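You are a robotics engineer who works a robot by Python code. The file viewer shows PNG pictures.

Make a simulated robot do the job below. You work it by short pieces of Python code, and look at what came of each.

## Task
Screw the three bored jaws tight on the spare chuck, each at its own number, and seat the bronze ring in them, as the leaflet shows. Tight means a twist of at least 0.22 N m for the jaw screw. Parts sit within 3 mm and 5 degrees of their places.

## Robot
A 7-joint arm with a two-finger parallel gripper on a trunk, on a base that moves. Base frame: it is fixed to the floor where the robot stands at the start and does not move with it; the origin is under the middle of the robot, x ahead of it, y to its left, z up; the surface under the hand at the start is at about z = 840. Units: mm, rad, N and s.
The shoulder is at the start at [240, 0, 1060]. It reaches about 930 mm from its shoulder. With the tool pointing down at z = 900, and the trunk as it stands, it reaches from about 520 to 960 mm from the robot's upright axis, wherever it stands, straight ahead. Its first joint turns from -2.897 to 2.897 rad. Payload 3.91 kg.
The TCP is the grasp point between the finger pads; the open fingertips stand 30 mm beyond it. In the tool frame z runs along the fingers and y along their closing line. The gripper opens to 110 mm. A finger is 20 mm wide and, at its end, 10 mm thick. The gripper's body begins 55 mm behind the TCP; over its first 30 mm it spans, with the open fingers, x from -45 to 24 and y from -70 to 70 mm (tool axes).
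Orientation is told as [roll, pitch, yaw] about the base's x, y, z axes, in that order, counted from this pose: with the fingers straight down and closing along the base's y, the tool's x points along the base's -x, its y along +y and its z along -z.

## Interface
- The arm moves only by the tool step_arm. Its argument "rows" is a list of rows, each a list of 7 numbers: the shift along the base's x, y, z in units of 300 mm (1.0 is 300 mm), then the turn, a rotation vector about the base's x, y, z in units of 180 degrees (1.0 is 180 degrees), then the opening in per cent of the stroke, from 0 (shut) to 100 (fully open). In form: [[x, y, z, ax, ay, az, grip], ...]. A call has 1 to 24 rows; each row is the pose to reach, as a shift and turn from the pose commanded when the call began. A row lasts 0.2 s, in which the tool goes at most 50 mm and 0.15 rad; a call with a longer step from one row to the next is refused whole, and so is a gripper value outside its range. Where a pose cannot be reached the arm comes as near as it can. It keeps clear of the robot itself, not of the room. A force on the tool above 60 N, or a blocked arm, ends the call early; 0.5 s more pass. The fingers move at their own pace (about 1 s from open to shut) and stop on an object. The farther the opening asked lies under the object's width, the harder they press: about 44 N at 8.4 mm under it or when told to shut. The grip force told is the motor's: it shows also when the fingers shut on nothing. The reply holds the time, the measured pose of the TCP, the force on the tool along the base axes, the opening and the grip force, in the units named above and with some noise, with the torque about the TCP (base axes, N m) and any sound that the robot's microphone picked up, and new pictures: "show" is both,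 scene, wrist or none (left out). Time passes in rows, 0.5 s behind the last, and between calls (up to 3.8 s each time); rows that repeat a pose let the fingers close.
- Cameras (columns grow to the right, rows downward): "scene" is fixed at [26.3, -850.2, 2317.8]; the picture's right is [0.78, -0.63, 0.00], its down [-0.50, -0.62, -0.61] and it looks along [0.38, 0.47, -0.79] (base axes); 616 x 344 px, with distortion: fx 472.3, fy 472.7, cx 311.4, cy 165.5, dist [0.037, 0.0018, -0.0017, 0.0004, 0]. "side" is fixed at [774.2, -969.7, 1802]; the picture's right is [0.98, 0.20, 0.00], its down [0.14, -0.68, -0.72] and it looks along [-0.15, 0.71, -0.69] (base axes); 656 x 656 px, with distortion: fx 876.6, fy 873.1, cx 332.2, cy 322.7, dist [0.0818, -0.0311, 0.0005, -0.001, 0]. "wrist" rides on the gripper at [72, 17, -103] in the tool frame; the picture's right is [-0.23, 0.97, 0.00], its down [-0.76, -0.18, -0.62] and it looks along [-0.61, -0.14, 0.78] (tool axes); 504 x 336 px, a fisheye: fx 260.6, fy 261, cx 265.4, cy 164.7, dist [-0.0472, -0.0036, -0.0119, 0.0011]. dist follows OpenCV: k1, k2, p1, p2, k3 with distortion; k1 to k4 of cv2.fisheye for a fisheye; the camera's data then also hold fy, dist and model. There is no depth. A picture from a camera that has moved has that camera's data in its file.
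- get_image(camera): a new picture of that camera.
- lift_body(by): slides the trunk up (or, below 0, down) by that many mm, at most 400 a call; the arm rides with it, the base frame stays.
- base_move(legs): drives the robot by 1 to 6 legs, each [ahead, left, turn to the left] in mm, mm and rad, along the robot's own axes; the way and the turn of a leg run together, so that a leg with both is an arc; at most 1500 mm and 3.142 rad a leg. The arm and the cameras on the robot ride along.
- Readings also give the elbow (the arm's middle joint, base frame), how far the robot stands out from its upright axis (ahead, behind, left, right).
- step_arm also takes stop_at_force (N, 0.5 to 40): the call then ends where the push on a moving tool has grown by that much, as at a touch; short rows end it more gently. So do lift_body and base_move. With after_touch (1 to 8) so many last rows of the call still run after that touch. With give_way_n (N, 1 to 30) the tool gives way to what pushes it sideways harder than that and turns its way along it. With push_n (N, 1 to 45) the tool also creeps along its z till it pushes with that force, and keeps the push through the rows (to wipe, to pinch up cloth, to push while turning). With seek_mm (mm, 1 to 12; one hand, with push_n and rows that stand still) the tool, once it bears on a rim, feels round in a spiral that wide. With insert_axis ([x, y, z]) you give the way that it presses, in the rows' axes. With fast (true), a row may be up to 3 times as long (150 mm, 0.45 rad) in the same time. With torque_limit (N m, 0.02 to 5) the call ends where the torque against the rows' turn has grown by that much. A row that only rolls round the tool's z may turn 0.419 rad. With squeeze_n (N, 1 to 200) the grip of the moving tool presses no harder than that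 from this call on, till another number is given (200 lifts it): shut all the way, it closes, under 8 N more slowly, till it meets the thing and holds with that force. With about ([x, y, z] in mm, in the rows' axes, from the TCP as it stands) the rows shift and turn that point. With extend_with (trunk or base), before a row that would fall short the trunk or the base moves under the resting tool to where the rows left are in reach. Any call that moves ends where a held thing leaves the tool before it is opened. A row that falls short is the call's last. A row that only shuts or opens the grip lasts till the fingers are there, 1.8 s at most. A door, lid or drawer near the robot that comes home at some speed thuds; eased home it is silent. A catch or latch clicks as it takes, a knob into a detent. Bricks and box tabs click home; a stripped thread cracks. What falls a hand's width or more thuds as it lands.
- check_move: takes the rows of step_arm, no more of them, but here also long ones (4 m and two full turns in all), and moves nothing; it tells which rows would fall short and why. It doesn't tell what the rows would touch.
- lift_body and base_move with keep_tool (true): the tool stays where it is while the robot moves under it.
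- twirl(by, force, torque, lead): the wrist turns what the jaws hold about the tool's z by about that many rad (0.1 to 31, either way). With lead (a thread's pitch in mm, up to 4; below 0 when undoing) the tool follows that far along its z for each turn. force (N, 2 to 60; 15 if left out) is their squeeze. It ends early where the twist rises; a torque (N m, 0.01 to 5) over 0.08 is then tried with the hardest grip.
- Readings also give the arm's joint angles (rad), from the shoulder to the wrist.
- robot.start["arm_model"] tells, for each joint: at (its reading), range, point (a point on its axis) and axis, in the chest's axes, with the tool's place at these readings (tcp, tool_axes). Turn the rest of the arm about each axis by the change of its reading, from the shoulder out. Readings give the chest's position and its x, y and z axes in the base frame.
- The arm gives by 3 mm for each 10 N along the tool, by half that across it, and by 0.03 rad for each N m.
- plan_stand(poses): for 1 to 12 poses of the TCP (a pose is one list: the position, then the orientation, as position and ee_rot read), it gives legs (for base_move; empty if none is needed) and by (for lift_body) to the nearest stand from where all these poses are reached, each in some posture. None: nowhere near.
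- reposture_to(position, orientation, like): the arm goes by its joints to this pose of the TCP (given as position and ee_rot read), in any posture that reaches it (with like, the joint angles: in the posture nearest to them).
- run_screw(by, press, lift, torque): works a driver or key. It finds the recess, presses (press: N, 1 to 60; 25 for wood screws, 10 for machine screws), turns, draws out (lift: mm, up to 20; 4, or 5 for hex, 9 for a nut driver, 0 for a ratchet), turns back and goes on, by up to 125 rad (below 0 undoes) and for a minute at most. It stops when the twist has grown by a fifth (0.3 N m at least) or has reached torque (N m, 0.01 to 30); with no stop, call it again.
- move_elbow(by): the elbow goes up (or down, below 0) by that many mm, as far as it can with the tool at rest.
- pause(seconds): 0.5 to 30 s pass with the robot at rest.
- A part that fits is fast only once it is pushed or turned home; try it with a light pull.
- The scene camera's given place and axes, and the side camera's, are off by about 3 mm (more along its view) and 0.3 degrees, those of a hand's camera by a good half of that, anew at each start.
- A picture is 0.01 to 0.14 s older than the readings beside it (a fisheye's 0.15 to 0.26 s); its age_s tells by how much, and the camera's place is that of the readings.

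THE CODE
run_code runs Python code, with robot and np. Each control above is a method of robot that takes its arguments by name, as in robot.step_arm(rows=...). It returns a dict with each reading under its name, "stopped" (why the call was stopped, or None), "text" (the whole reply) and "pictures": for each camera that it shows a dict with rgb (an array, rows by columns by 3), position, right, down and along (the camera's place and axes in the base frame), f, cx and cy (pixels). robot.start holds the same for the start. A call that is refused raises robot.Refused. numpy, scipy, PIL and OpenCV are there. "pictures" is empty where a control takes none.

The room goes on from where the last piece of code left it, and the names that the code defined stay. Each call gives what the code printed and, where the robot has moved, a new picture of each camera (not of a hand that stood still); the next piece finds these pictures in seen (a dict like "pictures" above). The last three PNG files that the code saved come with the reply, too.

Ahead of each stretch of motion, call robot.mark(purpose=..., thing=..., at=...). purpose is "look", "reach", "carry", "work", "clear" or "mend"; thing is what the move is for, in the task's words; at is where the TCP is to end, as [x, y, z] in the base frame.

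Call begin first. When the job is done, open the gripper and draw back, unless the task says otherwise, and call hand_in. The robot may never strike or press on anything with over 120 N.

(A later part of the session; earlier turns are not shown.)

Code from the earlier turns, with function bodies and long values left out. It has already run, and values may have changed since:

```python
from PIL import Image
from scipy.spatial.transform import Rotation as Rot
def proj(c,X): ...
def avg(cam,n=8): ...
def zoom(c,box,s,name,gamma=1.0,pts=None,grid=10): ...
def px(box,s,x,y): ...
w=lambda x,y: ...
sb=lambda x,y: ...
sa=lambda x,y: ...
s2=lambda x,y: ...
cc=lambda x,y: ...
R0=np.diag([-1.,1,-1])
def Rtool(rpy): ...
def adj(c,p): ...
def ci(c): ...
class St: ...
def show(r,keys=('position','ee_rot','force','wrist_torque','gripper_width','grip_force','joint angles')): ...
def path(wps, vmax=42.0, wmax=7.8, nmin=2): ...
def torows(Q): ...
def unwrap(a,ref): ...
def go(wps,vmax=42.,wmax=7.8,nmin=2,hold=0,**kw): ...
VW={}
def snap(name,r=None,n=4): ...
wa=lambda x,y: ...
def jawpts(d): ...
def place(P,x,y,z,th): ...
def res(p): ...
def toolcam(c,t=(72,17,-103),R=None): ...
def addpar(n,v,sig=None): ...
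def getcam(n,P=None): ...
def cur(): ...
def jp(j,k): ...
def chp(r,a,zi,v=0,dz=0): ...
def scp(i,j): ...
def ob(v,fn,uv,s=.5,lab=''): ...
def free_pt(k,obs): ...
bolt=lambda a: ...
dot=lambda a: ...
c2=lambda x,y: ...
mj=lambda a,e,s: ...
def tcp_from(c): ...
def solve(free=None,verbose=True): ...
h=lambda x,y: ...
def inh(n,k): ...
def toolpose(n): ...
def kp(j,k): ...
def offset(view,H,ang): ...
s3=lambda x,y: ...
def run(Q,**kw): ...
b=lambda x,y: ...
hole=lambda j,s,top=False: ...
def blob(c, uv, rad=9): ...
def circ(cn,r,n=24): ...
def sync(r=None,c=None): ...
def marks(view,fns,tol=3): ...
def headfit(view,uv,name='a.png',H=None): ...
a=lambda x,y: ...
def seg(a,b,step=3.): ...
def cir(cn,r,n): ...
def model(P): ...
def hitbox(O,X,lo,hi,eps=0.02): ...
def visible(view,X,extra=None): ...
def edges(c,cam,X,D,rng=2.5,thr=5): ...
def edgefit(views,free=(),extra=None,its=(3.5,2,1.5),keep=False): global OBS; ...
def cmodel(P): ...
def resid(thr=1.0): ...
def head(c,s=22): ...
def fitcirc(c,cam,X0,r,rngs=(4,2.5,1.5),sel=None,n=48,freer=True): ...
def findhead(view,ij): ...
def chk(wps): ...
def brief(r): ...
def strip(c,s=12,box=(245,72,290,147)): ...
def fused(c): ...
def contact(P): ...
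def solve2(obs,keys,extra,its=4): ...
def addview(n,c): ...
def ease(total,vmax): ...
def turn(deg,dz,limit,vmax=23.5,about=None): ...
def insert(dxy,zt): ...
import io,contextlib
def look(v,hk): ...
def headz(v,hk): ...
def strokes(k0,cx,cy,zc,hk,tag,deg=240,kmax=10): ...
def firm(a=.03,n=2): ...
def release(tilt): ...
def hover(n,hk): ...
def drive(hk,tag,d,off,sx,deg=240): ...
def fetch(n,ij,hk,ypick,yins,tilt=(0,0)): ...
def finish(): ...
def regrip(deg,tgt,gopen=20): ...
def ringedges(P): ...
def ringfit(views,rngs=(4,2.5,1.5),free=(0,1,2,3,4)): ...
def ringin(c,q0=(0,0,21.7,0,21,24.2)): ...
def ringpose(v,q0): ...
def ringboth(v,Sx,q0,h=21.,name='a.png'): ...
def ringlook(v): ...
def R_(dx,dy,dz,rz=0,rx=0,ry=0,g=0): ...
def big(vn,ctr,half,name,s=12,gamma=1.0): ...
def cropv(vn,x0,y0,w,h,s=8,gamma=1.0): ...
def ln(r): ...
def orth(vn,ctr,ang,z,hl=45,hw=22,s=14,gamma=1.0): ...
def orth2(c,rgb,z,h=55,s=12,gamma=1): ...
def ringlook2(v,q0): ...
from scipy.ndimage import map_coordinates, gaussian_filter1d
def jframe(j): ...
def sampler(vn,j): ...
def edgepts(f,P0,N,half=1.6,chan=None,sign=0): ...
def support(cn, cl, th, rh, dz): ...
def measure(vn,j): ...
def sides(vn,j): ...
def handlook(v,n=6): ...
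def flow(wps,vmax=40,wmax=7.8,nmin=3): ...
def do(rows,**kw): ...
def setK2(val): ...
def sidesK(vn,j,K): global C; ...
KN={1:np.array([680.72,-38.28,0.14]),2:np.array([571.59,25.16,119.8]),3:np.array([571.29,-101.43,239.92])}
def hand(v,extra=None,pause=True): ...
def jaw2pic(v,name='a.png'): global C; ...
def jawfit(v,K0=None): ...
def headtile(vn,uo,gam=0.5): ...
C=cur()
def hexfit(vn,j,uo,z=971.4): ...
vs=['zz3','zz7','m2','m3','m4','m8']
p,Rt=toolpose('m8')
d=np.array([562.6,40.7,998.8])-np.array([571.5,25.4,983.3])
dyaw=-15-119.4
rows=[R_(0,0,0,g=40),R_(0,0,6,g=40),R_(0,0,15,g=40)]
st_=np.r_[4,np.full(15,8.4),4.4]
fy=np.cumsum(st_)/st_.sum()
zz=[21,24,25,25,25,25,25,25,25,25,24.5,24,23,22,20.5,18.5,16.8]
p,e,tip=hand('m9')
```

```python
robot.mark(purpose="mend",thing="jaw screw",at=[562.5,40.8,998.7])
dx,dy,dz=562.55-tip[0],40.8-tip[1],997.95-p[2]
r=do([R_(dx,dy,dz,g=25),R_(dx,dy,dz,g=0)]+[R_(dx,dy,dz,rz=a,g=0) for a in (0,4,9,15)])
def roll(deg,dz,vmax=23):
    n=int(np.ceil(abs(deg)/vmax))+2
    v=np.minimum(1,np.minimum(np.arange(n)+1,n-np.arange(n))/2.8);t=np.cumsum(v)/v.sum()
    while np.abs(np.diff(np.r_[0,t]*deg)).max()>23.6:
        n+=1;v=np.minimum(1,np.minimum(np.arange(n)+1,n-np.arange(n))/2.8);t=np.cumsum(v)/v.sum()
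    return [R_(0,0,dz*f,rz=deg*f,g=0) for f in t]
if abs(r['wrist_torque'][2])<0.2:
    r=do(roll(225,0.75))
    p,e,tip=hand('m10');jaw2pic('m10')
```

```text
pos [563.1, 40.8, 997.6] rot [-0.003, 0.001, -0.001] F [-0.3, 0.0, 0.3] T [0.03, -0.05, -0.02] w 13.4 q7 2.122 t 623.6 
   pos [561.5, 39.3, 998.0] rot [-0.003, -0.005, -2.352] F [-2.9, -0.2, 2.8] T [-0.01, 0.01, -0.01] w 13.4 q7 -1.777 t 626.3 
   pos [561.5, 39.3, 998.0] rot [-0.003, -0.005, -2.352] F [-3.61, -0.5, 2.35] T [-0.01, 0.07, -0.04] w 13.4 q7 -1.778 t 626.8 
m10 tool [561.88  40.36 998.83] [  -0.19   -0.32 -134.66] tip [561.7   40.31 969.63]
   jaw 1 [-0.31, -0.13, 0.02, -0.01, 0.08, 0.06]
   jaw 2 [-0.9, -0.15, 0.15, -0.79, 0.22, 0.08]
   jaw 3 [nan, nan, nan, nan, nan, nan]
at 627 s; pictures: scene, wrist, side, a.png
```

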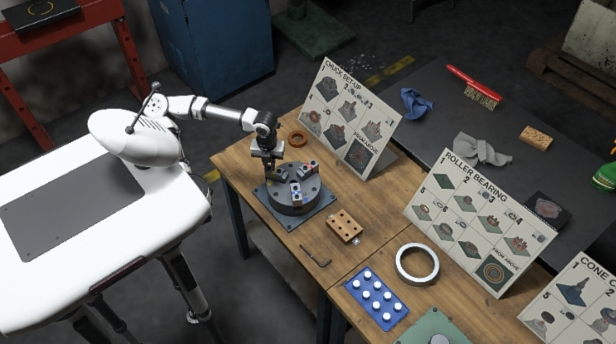

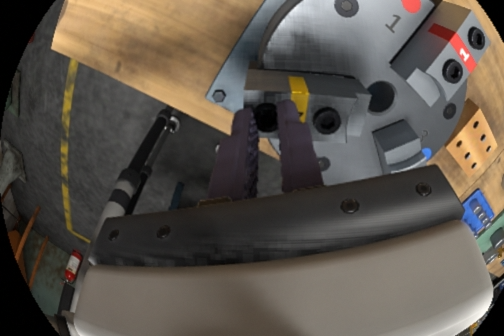

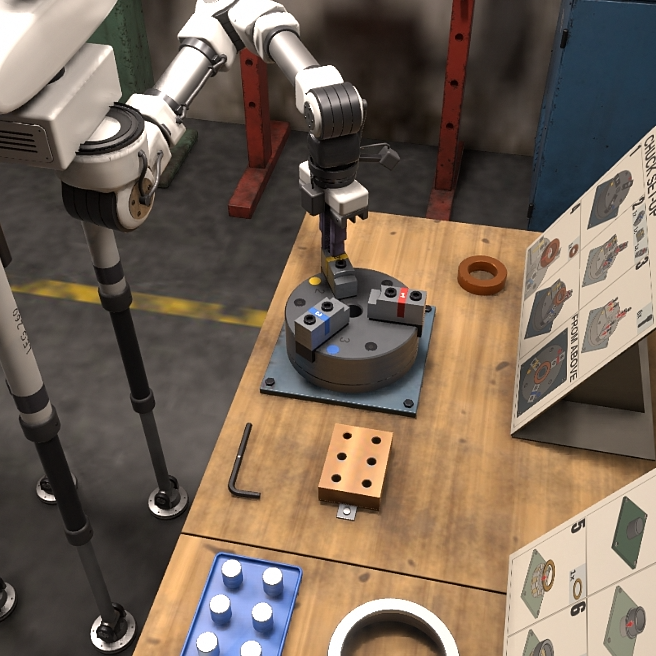

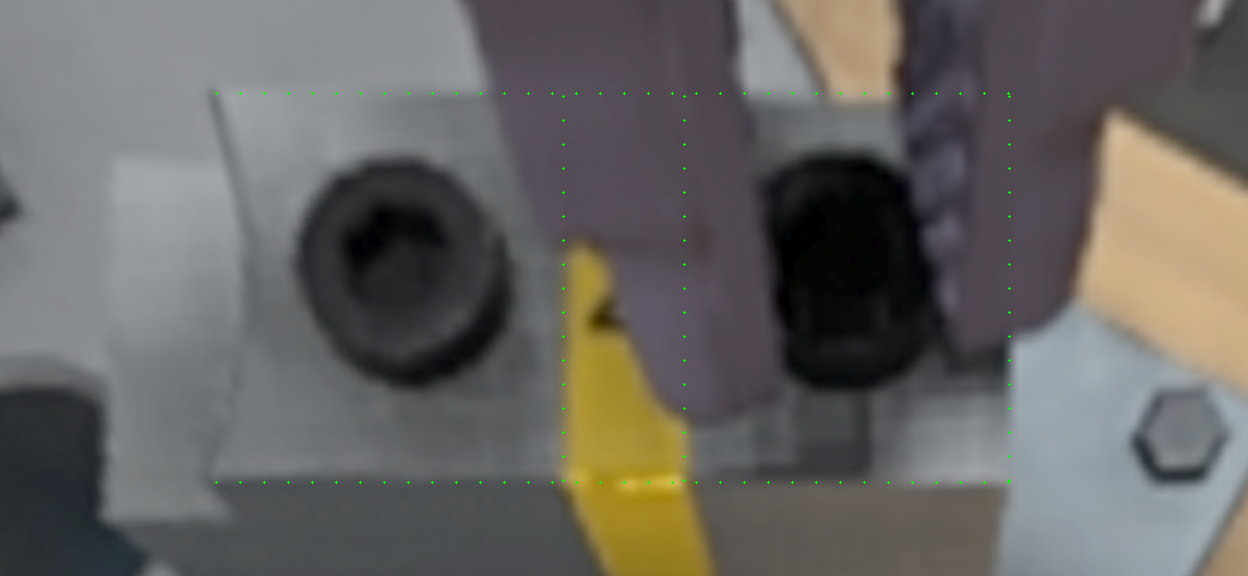

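```python
robot.mark(purpose="mend",thing="jaw screw",at=[580.3,9.4,998.1])
def hop(d,dyaw,g_=25,lift=9.0):
    """open, hop over the heads by d (mm) while turning by dyaw (deg)"""
    rows=[R_(0,0,0.5,g=g_)];a=0;sg=np.sign(dyaw)
    prof=[(0,4),(0.1,lift-1),(0.35,lift),(0.65,lift),(0.9,lift),(1,lift-1)]
    for k,(f,z) in enumerate(prof):
        a=sg*min(abs(dyaw),abs(a)+(4 if k==0 else 8.3));rows.append(R_(d[0]*f,d[1]*f,z+d[2]*f,rz=a,g=g_))
    rest=dyaw-a;z0=prof[-1][1]+d[2]
    if abs(rest)>14:
        n=int(np.ceil((abs(rest)-12)/22))+1
        steps=np.r_[np.full(n,1.)];steps[0]=0.7;steps[-1]=0.7;steps=steps/steps.sum()*(abs(rest)-12)
        while steps.max()>23.4:
            steps=np.ones(len(steps)+1);steps[0]=0.7;steps[-1]=0.7;steps=steps/steps.sum()*(abs(rest)-12)
        for s_ in steps: a+=sg*s_;rows.append(R_(d[0],d[1],z0,rz=a,g=g_))
    rest=dyaw-a
    for f,z in ((0.6,4.5),(0.92,1.5),(1,0)): rows.append(R_(d[0],d[1],z+d[2],rz=a+rest*f,g=g_))
    return rows
d=np.array([580.35,9.4,998.7])-np.array([562.4,40.4,998.1])
rows=hop(d,-240.3);print(len(rows))
r=do(rows)
p,e,tip=hand('m11');jaw2pic('m11')
```

```text
20
   pos [581.1, 9.4, 1000.0] rot [0.002, -0.003, -0.269] F [-0.1, 0.1, 0.2] T [-0.03, 0.0, 0.0] w 27.4 q7 2.3 t 631.9 
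   pos [581.2, 9.4, 999.9] rot [0.0, -0.003, -0.268] F [0.38, 0.46, -0.1] T [0.03, 0.0, 0.0] w 27.4 q7 2.299 t 632.5 
m11 tool [580.81   9.47 999.12] [  0.07  -0.23 -15.25] tip [580.94   9.47 969.92]
   jaw 1 [nan, nan, nan, nan, nan, nan]
   jaw 2 [-0.83, 0.04, 0.04, -0.91, 0.03, 0.08]
   jaw 3 [-0.08, -0.27, 0.11, -0.09, -0.01, 0.13]
at 632 s; pictures: scene, wrist, side, a.png
```

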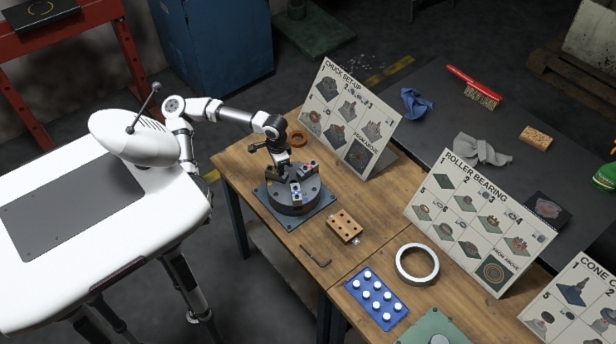

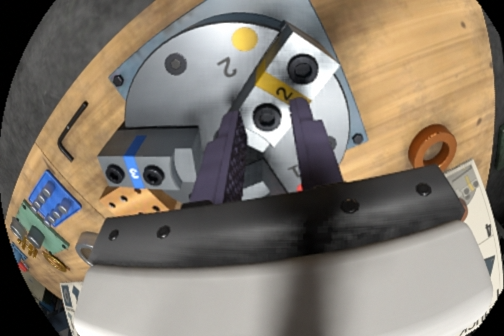

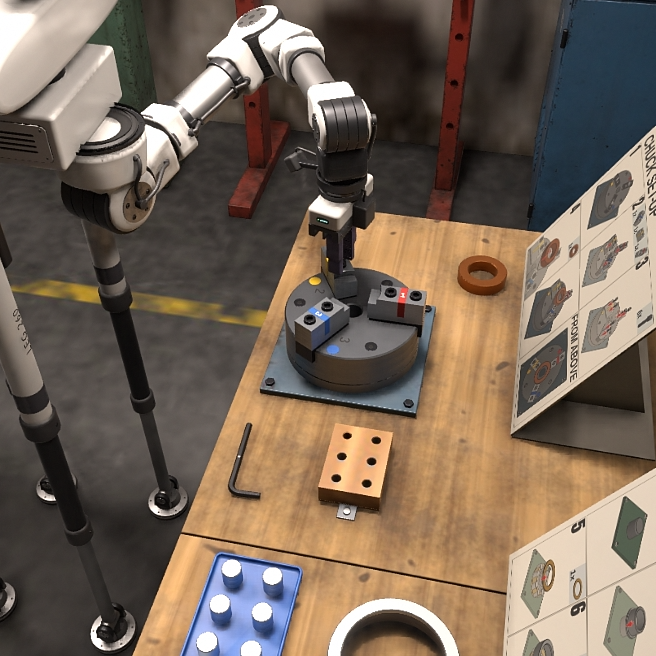

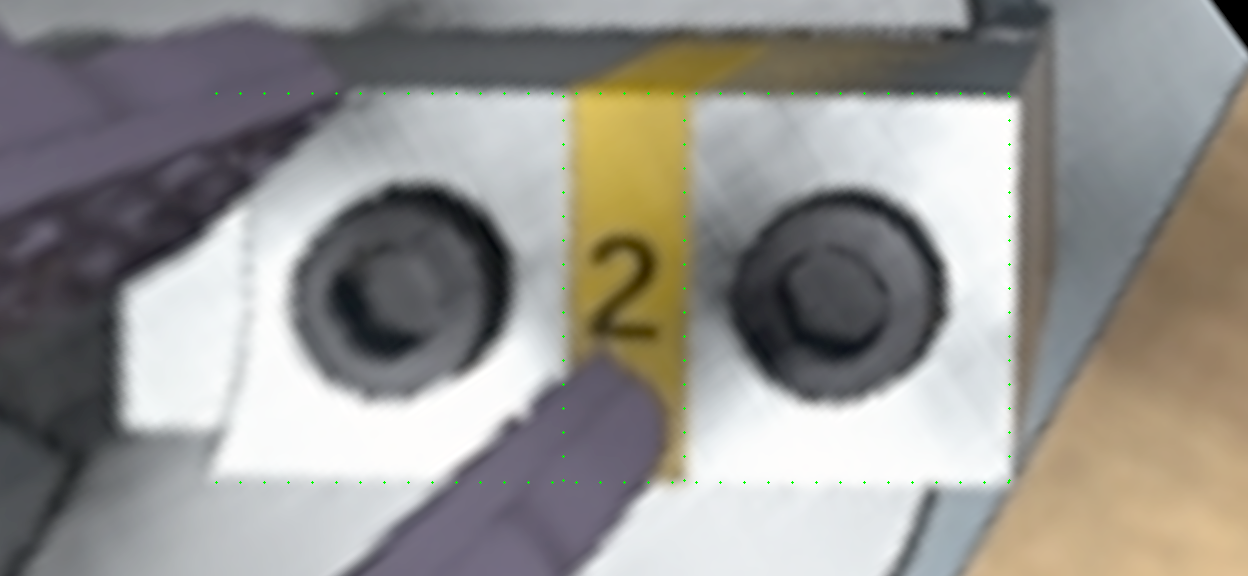

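```python
robot.mark(purpose="mend",thing="jaw screw",at=[580.3,9.4,998.7])
dx,dy,dz=580.3-tip[0],9.4-tip[1],998.0-p[2]
r=do([R_(dx,dy,dz,g=25),R_(dx,dy,dz,g=0)]+[R_(dx,dy,dz,rz=a,g=0) for a in (0,4,9,15)])
if abs(r['wrist_torque'][2])<0.2:
    r=do(roll(225,0.75))
    p,e,tip=hand('m12');jawfit('m12');jaw2pic('m12')
```

```text
pos [580.7, 9.6, 998.8] rot [-0.003, 0.0, -0.006] F [0.2, -1.3, 0.2] T [-0.09, 0.01, -0.18] w 13.4 q7 2.056 t 634.4 
   pos [580.4, 9.9, 999.4] rot [0.001, -0.007, -2.362] F [-2.6, -2.3, -0.1] T [-0.05, 0.02, 0.0] w 13.1 q7 -1.847 t 637.2 
   pos [580.4, 9.9, 999.4] rot [0.001, -0.007, -2.362] F [-2.1, -2.25, -0.26] T [-0.05, -0.02, -0.03] w 13.1 q7 -1.847 t 637.7 
m12 tool [580.39   9.79 998.99] [   0.09   -0.34 -135.36] tip [580.3    9.63 969.79]
   jaw 1 [-0.25, -0.07, 0.02, -0.16, 0.06, 0.05]
   jaw 2 [-0.55, 0.15, 0.27, -0.98, 0.13, 0.07]
   jaw 3 [nan, nan, nan, nan, nan, nan]
m12 K2 [571.21  25.52 118.99] radial 0.48 lateral 0.09 yaw -0.91 | tool [580.34   9.87 999.09] [   0.1    -0.33 -135.36]
at 638 s; pictures: scene, wrist, side, a.png
```

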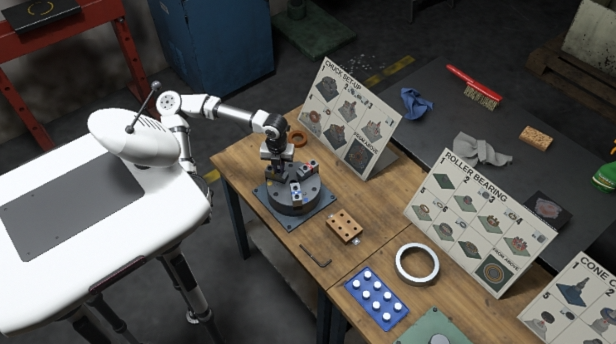

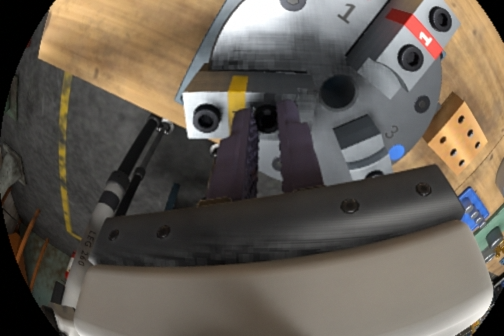

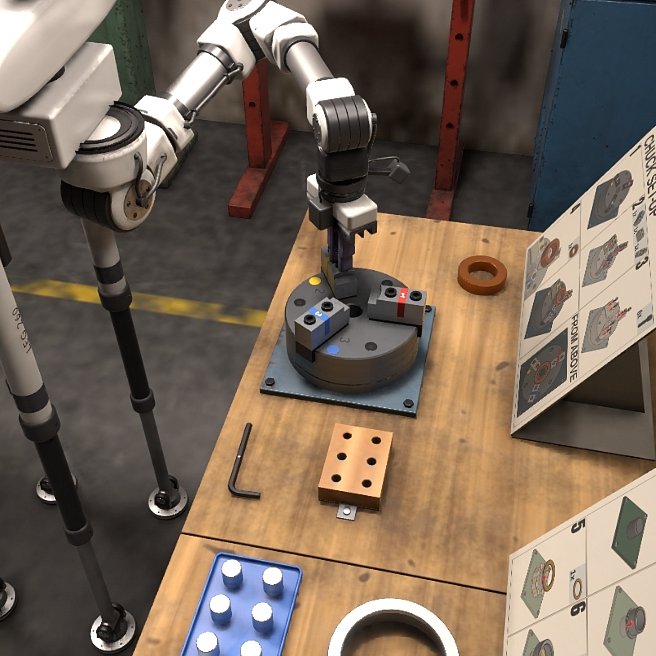

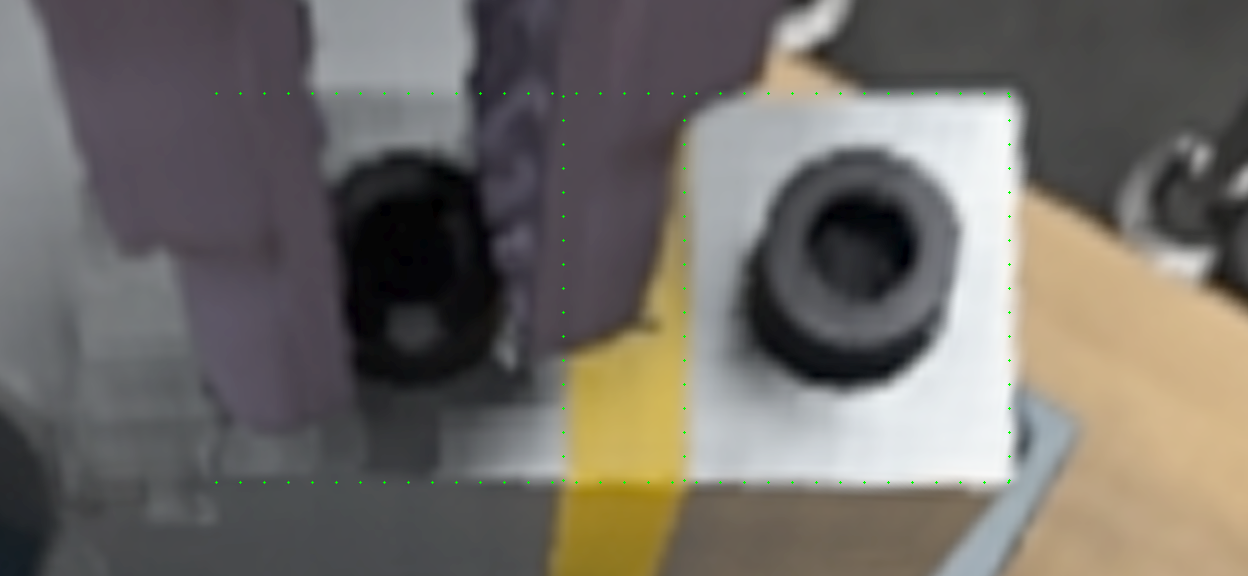

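```python
robot.mark(purpose="mend",thing="jaw 2",at=[571.3,25.5,983])
cmd=np.array([580.35+0.3,9.85+0.35,999.05])
d=np.array([571.35,25.45,983.3])-cmd;dyaw=119.9-224.65
rows=[R_(0,0,0.5,g=25)]
st_=np.r_[4,np.full(11,8.35),6,3];fy=np.cumsum(st_)/st_.sum()
zz=[4.5,8,9,9,9,9,9,9,9,8.5,7.5,5.5,1,-6]
for i in range(14):
    f=min(1,i/9);f=f*f*(3-2*f)
    rows.append(R_(d[0]*f,d[1]*f,zz[i],rz=dyaw*fy[i],g=25 if i<4 else 44))
rows+=[R_(d[0],d[1],-13,rz=dyaw,g=44),R_(d[0],d[1],d[2],rz=dyaw,g=44)]
r=do(rows)
p,e,tip=hand('m13');jawfit('m13');jaw2pic('m13')
```

```text
pos [571.5, 24.7, 983.4] rot [0.0, 0.003, 2.091] F [-0.1, 0.8, -0.3] T [0.03, 0.01, -0.01] w 48.2 q7 -0.049 t 641.8 
   pos [571.5, 24.7, 983.5] rot [0.0, 0.003, 2.091] F [-0.27, 0.03, 0.07] T [-0.04, -0.04, 0.01] w 48.2 q7 -0.049 t 642.3 
m13 tool [571.1   24.44 983.3 ] [  0.04   0.12 119.83] tip [571.11  24.38 954.1 ]
   jaw 1 [-0.2, -0.06, 0.04, nan, nan, nan]
   jaw 2 [-1.12, 0.06, 0.11, -0.73, 0.23, 0.06]
   jaw 3 [nan, nan, nan, nan, nan, nan]
m13 K2 [571.27  25.41 118.9 ] radial 0.36 lateral 0.10 yaw -1.00 | tool [571.13  24.4  983.26] [  0.04   0.1  119.84]
at 642 s; pictures: scene, wrist, side, a.png
```

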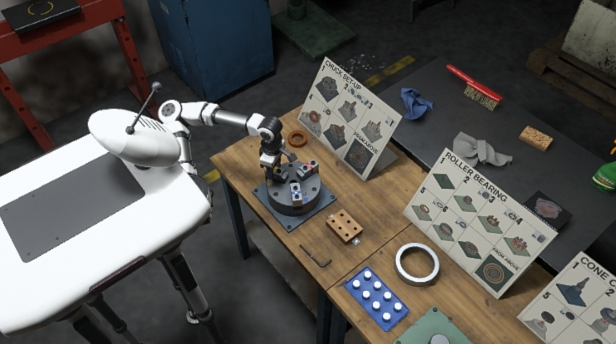

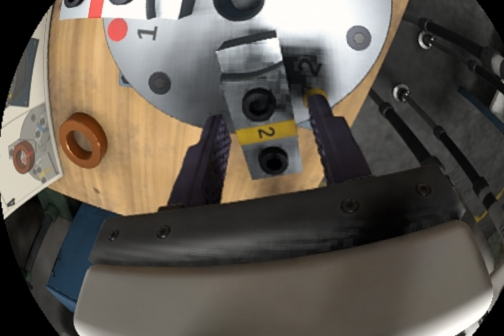

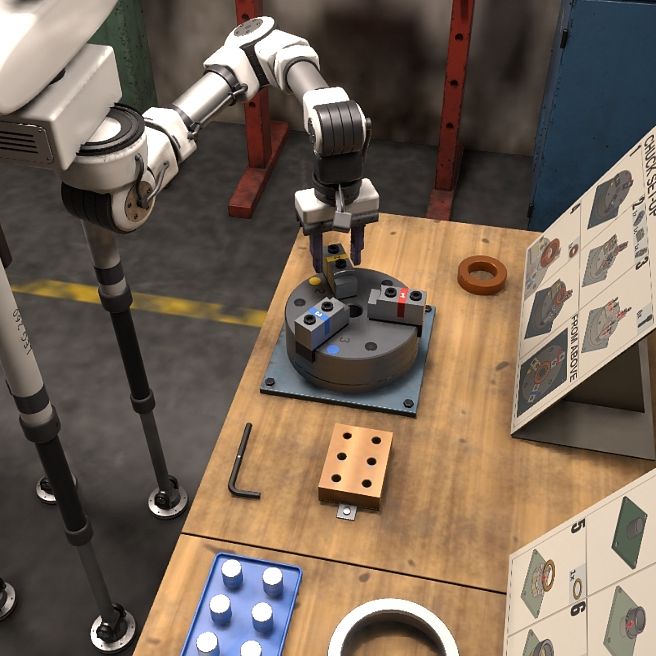

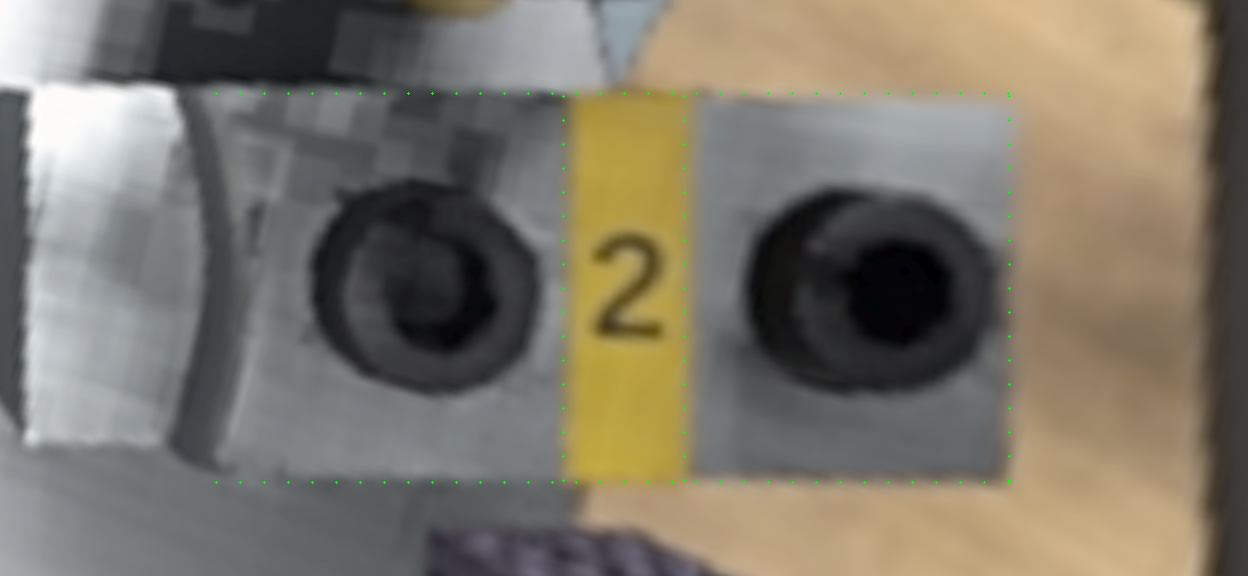

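```python
robot.mark(purpose="mend",thing="jaw 2",at=[571.4,25.3,983.3])
rows=[R_(0.3,0.85,0,rz=0.55,g=44),R_(0.3,0.85,0,rz=0.55,g=0),R_(0.3,0.85,0,rz=0.55,g=0)]
r=do(rows)
p,e,tip=hand('m14');jawfit('m14');jawfit('m14');jaw2pic('m14')
r=robot.pause(seconds=1.0);print(r['mean force'],r['wrist_torque'])
```

```text
pos [572.1, 26.4, 983.1] rot [0.0, 0.002, 2.107] F [-0.71, 0.03, 0.17] T [-0.07, -0.03, -0.05] w 32.3 q7 -0.061 t 643.4 
   pos [572.1, 26.4, 983.1] rot [0.0, 0.002, 2.109] F [-0.72, -0.48, -0.15] T [0.16, 0.08, 0.0] w 32.3 q7 -0.063 t 643.9 
m14 tool [571.19  24.97 983.38] [ -0.07   0.21 120.74] tip [571.27  24.9  954.18]
   jaw 1 [-0.37, -0.11, 0.05, nan, nan, nan]
   jaw 2 [1.0, 0.45, 0.08, 1.07, 0.44, 0.07]
   jaw 3 [nan, nan, nan, nan, nan, nan]
m14 K2 [571.27  25.23 120.94] radial 0.20 lateral 0.19 yaw 1.04 | tool [571.51  25.   983.41] [  0.06   0.13 120.77]
m14 K2 [571.27  25.23 120.93] radial 0.20 lateral 0.19 yaw 1.03 | tool [571.51  24.99 983.42] [  0.07   0.13 120.77]
[-0.65, -0.37, 0.24] [-0.21, -0.04, 0.05]
at 645 s; pictures: scene, wrist, side, a.png
```

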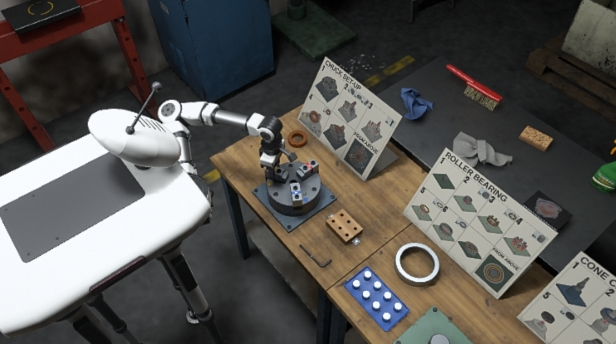

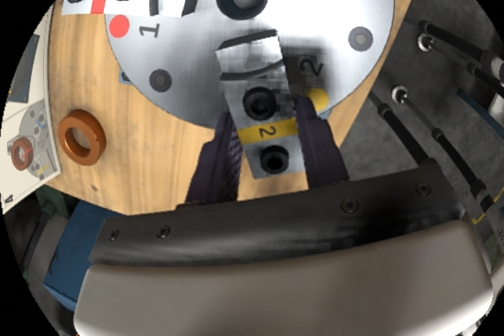

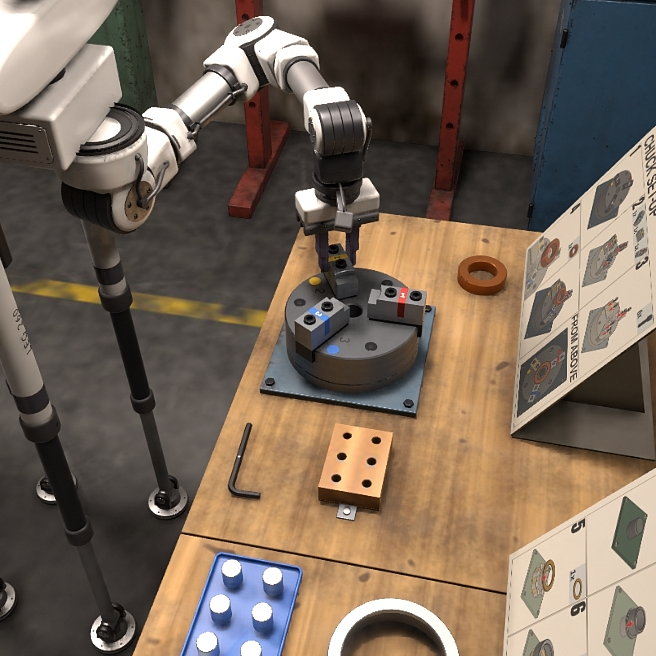

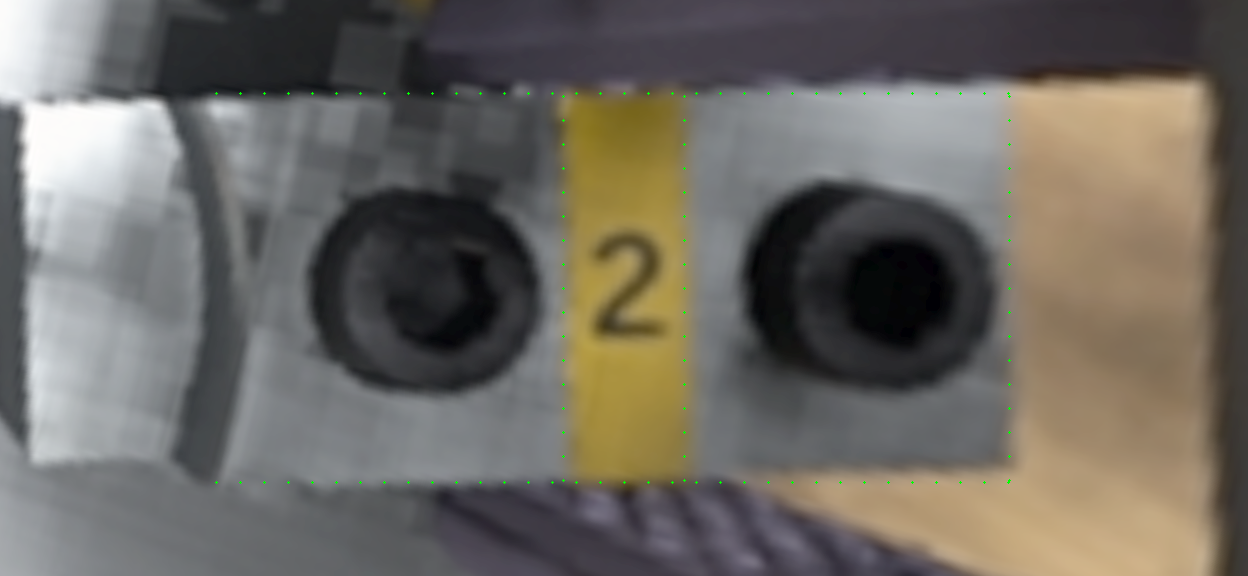

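```python
robot.mark(purpose="mend",thing="jaw 2",at=[571.3,25.5,983.3])
u2=np.array([-0.4985,0.8669]);w2=np.array([-0.8669,-0.4985])
s_=0.55*u2-0.15*w2
rows=[R_(s_[0]*f,s_[1]*f,0,rz=-0.75*f,g=0) for f in (0.5,1,1)]
r=do(rows)
setK2([571.27,25.4,120.1])
p,e,tip=hand('m15');jawfit('m15');jawfit('m15');jaw2pic('m15')
r=robot.pause(seconds=1.0);print(r['mean force'],r['wrist_torque'])
```

```text
pos [572.1, 26.8, 983.1] rot [0.001, 0.001, 2.094] F [0.0, -3.2, -0.7] T [0.06, 0.03, 0.06] w 32.3 q7 -0.047 t 645.6 
   pos [572.1, 26.8, 983.1] rot [0.001, 0.001, 2.094] F [0.23, -3.43, 0.1] T [0.02, 0.02, -0.02] w 32.3 q7 -0.047 t 646.1 
m15 tool [571.56  25.26 983.35] [  0.04   0.08 120.  ] tip [571.56  25.22 954.15]
   jaw 1 [-0.35, -0.16, 0.06, nan, nan, nan]
   jaw 2 [0.32, 0.06, 0.11, 0.47, 0.09, 0.09]
   jaw 3 [nan, nan, nan, nan, nan, nan]
m15 K2 [571.29  25.57 120.13] radial 0.48 lateral -0.01 yaw 0.23 | tool [571.59  25.37 983.36] [  0.07   0.11 119.98]
m15 K2 [571.29  25.57 120.12] radial 0.48 lateral -0.00 yaw 0.22 | tool [571.58  25.37 983.35] [  0.07   0.11 119.98]
[0.16, -3.3, 0.1] [0.0, 0.0, 0.01]
at 647 s; pictures: scene, wrist, side, a.png
```

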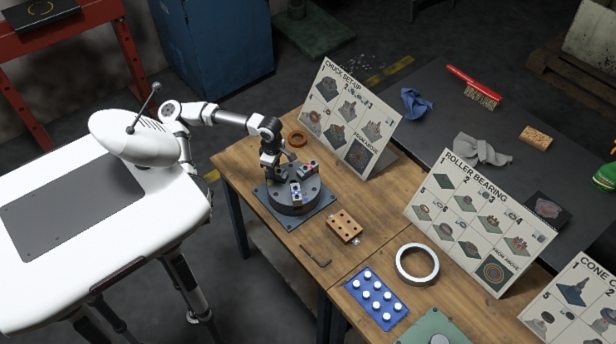

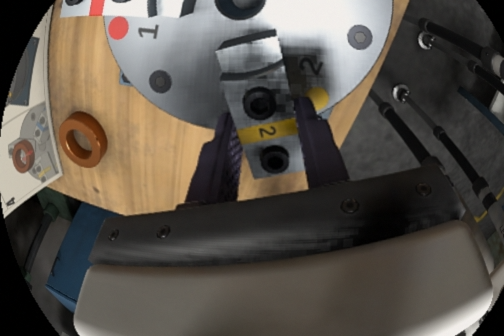

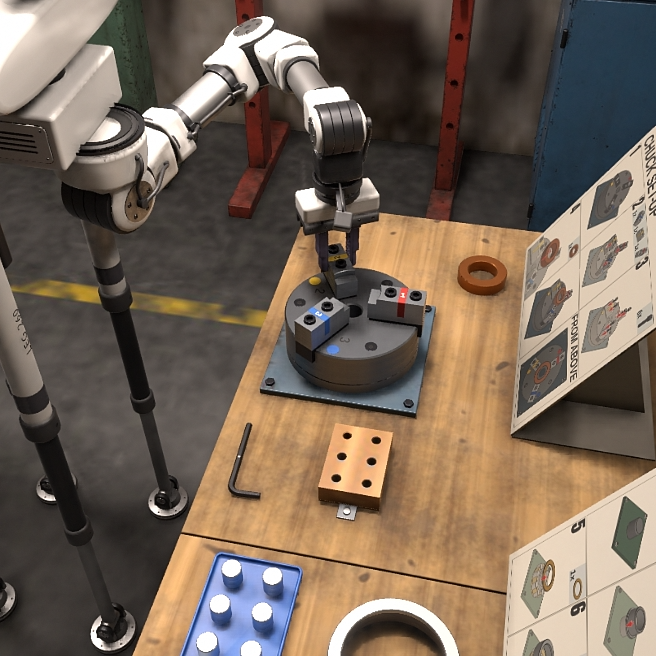

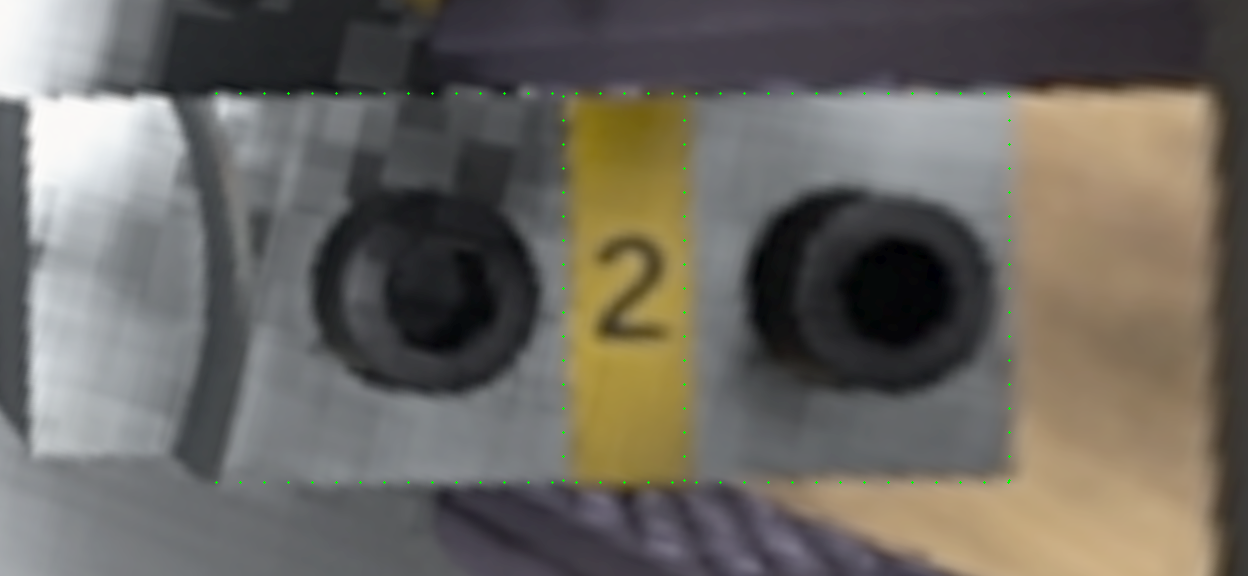

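```python
robot.mark(purpose="mend",thing="jaw screw",at=[562.5,40.7,999.1])
cmd=np.array([571.56,25.8,983.35])
d=np.array([562.5,40.7,999.8])-cmd;dyaw=266-120.0
rows=[R_(0,-0.2,0,g=0),R_(0,-0.2,0,g=42),R_(0,-0.2,6,g=42),R_(0,-0.2,15,g=42),R_(0.05*d[0],0.05*d[1],22,rz=3,g=42)]
a=3
for f,z,g_ in ((0.25,25.5,42),(0.55,26,25),(0.85,26,25),(1,25.5,25)):
    a+=8.3;rows.append(R_(d[0]*f,d[1]*f,z,rz=a,g=g_))
for s_ in (15,22,22,22,16):
    a+=s_;rows.append(R_(d[0],d[1],25.5,rz=a,g=25))
rest=dyaw-a;print(rest)
for f,z in ((0.6,4.5),(0.92,1.5),(1,0)): rows.append(R_(d[0],d[1],z+d[2],rz=a+rest*f,g=25))
r=do(rows)
p,e,tip=hand('m16');jawfit('m16');jaw2pic('m16')
```

```text
12.800000000000011
   pos [562.1, 40.6, 999.1] rot [-0.004, 0.001, -1.641] F [0.4, 0.0, -0.3] T [0.01, -0.01, 0.02] w 27.9 q7 -2.487 t 651.4 
   pos [562.0, 40.6, 999.2] rot [-0.004, 0.001, -1.641] F [0.07, 0.07, -0.02] T [-0.02, 0.05, -0.02] w 27.9 q7 -2.485 t 651.9 
m16 tool [561.9   41.24 999.15] [ -0.08  -0.02 -94.01] tip [561.85  41.23 969.95]
   jaw 1 [-0.16, -0.04, 0.16, nan, nan, nan]
   jaw 2 [-0.0, -0.19, 0.09, nan, nan, nan]
   jaw 3 [nan, nan, nan, nan, nan, nan]
m16 K2 [571.62  25.56 120.17] radial 0.31 lateral -0.28 yaw 0.27 | tool [562.12  41.17 999.04] [ -0.12  -0.03 -94.03]
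at 652 s; pictures: scene, wrist, side, a.png
```

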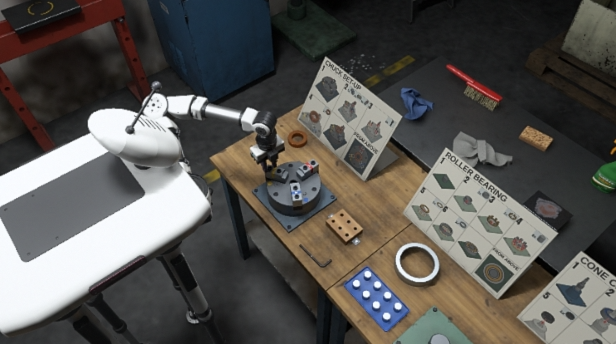

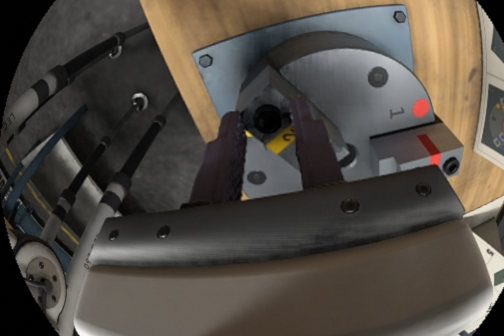

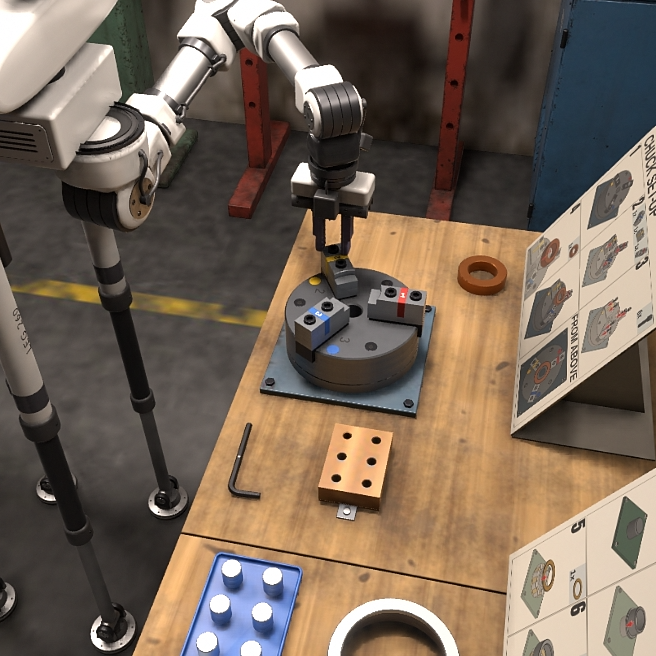

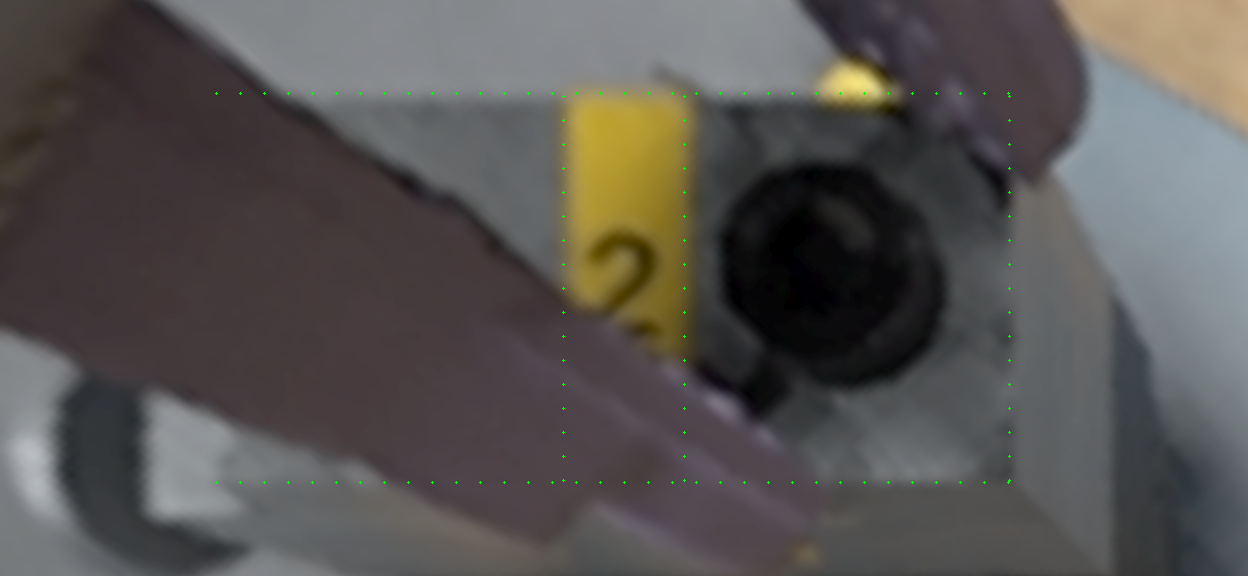

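```python
robot.mark(purpose="work",thing="jaw screw",at=[562.4,40.7,998.2])
dx,dy,dz=562.4-562.0,40.7-41.2,0.0
r=do([R_(dx,dy,dz,g=25),R_(dx,dy,dz,g=0),R_(dx,dy,dz,g=0)])
r=do(roll(-200,-0.7),torque_limit=0.2)
p,e,tip=hand('m17');jawfit('m17');jaw2pic('m17')
```

```text
pos [562.4, 40.5, 999.2] rot [-0.004, 0.001, -1.641] F [0.88, 0.16, 0.12] T [-0.02, 0.03, 0.01] w 15.1 q7 -2.485 t 652.9 
   pos [562.0, 40.1, 999.0] rot [-0.005, -0.001, 1.15] F [-0.1, 0.2, 0.6] T [-0.04, 0.03, -0.01] w 15.0 q7 0.935 t 655.9 
   pos [562.0, 40.1, 999.0] rot [-0.005, -0.001, 1.148] F [-0.69, 0.24, 0.11] T [-0.05, 0.01, -0.03] w 15.0 q7 0.934 t 656.4 
m17 tool [562.15  40.6  998.41] [-0.17 -0.   65.93] tip [562.23  40.56 969.21]
   jaw 1 [-0.56, -0.27, 0.08, -0.27, 0.06, 0.04]
   jaw 2 [0.28, -0.2, 0.09, 0.55, -0.13, 0.09]
   jaw 3 [nan, nan, nan, nan, nan, nan]
m17 K2 [571.23  25.46 120.48] radial 0.42 lateral 0.11 yaw 0.58 | tool [561.9   40.57 998.26] [-0.27 -0.03 65.96]
at 656 s; pictures: scene, wrist, side, a.png
```

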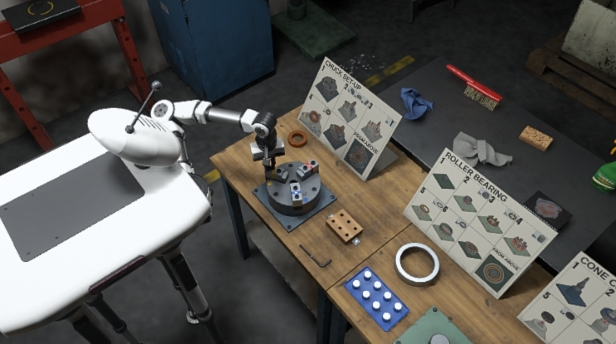

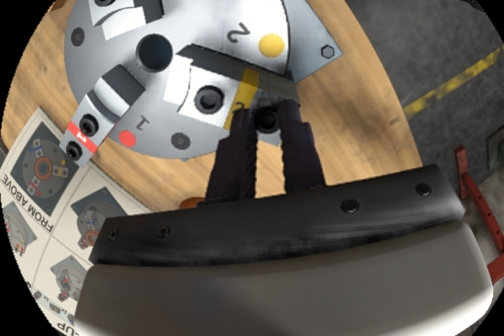

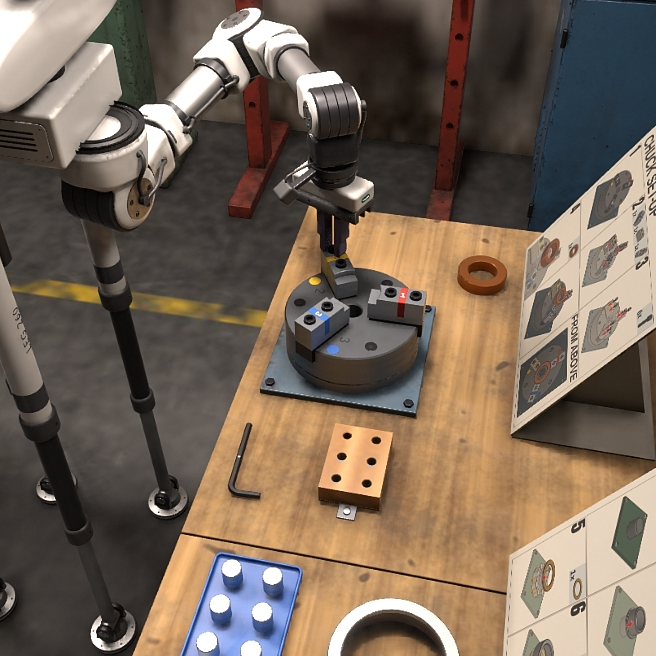

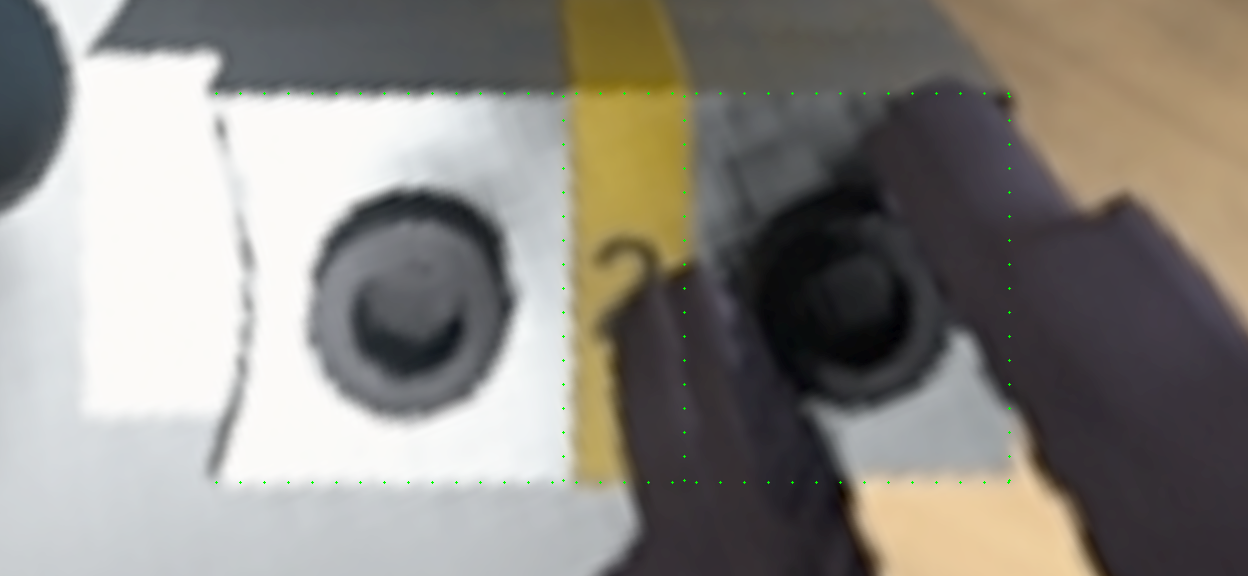

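```python
robot.mark(purpose="work",thing="jaw screw",at=[562.3,40.6,998.1])
angs=np.cumsum([4,7,8,8,8,7,6,5,5,5,5,5,5,4,4,4,4,4])
r=do([R_(0,0,-0.2*a/98,rz=-a,g=0) for a in angs],torque_limit=0.15)
p,e,tip=hand('m18');jawfit('m18');jaw2pic('m18')
```

```text
pos [562.3, 40.3, 998.9] rot [-0.004, -0.001, 0.447] F [0.4, 0.6, -0.1] T [-0.02, -0.02, 0.03] w 14.5 q7 1.642 t 658.3 stopped in row 8: the torque grew by the amount asked; the commanded pose is now the measured one
STOP stopped in row 8: the torque grew by the amount asked; the commanded pose is now the measured one
   pos [562.3, 40.3, 998.9] rot [-0.004, -0.001, 0.447] F [0.79, 0.64, 0.6] T [0.01, -0.03, 0.05] w 14.5 q7 1.641 t 658.8 
m18 tool [561.99  40.84 998.13] [-0.2  -0.09 25.71] tip [562.07  40.77 968.93]
   jaw 1 [nan, nan, nan, nan, nan, nan]
   jaw 2 [0.16, 0.06, 0.08, 0.18, 0.05, 0.1]
   jaw 3 [-0.04, -0.13, 0.13, 0.1, -0.02, 0.05]
m18 K2 [571.39  25.48 119.96] radial 0.35 lateral -0.05 yaw 0.06 | tool [562.06  40.88 998.24] [-0.17 -0.07 25.68]
at 659 s; pictures: scene, wrist, side, a.png
```

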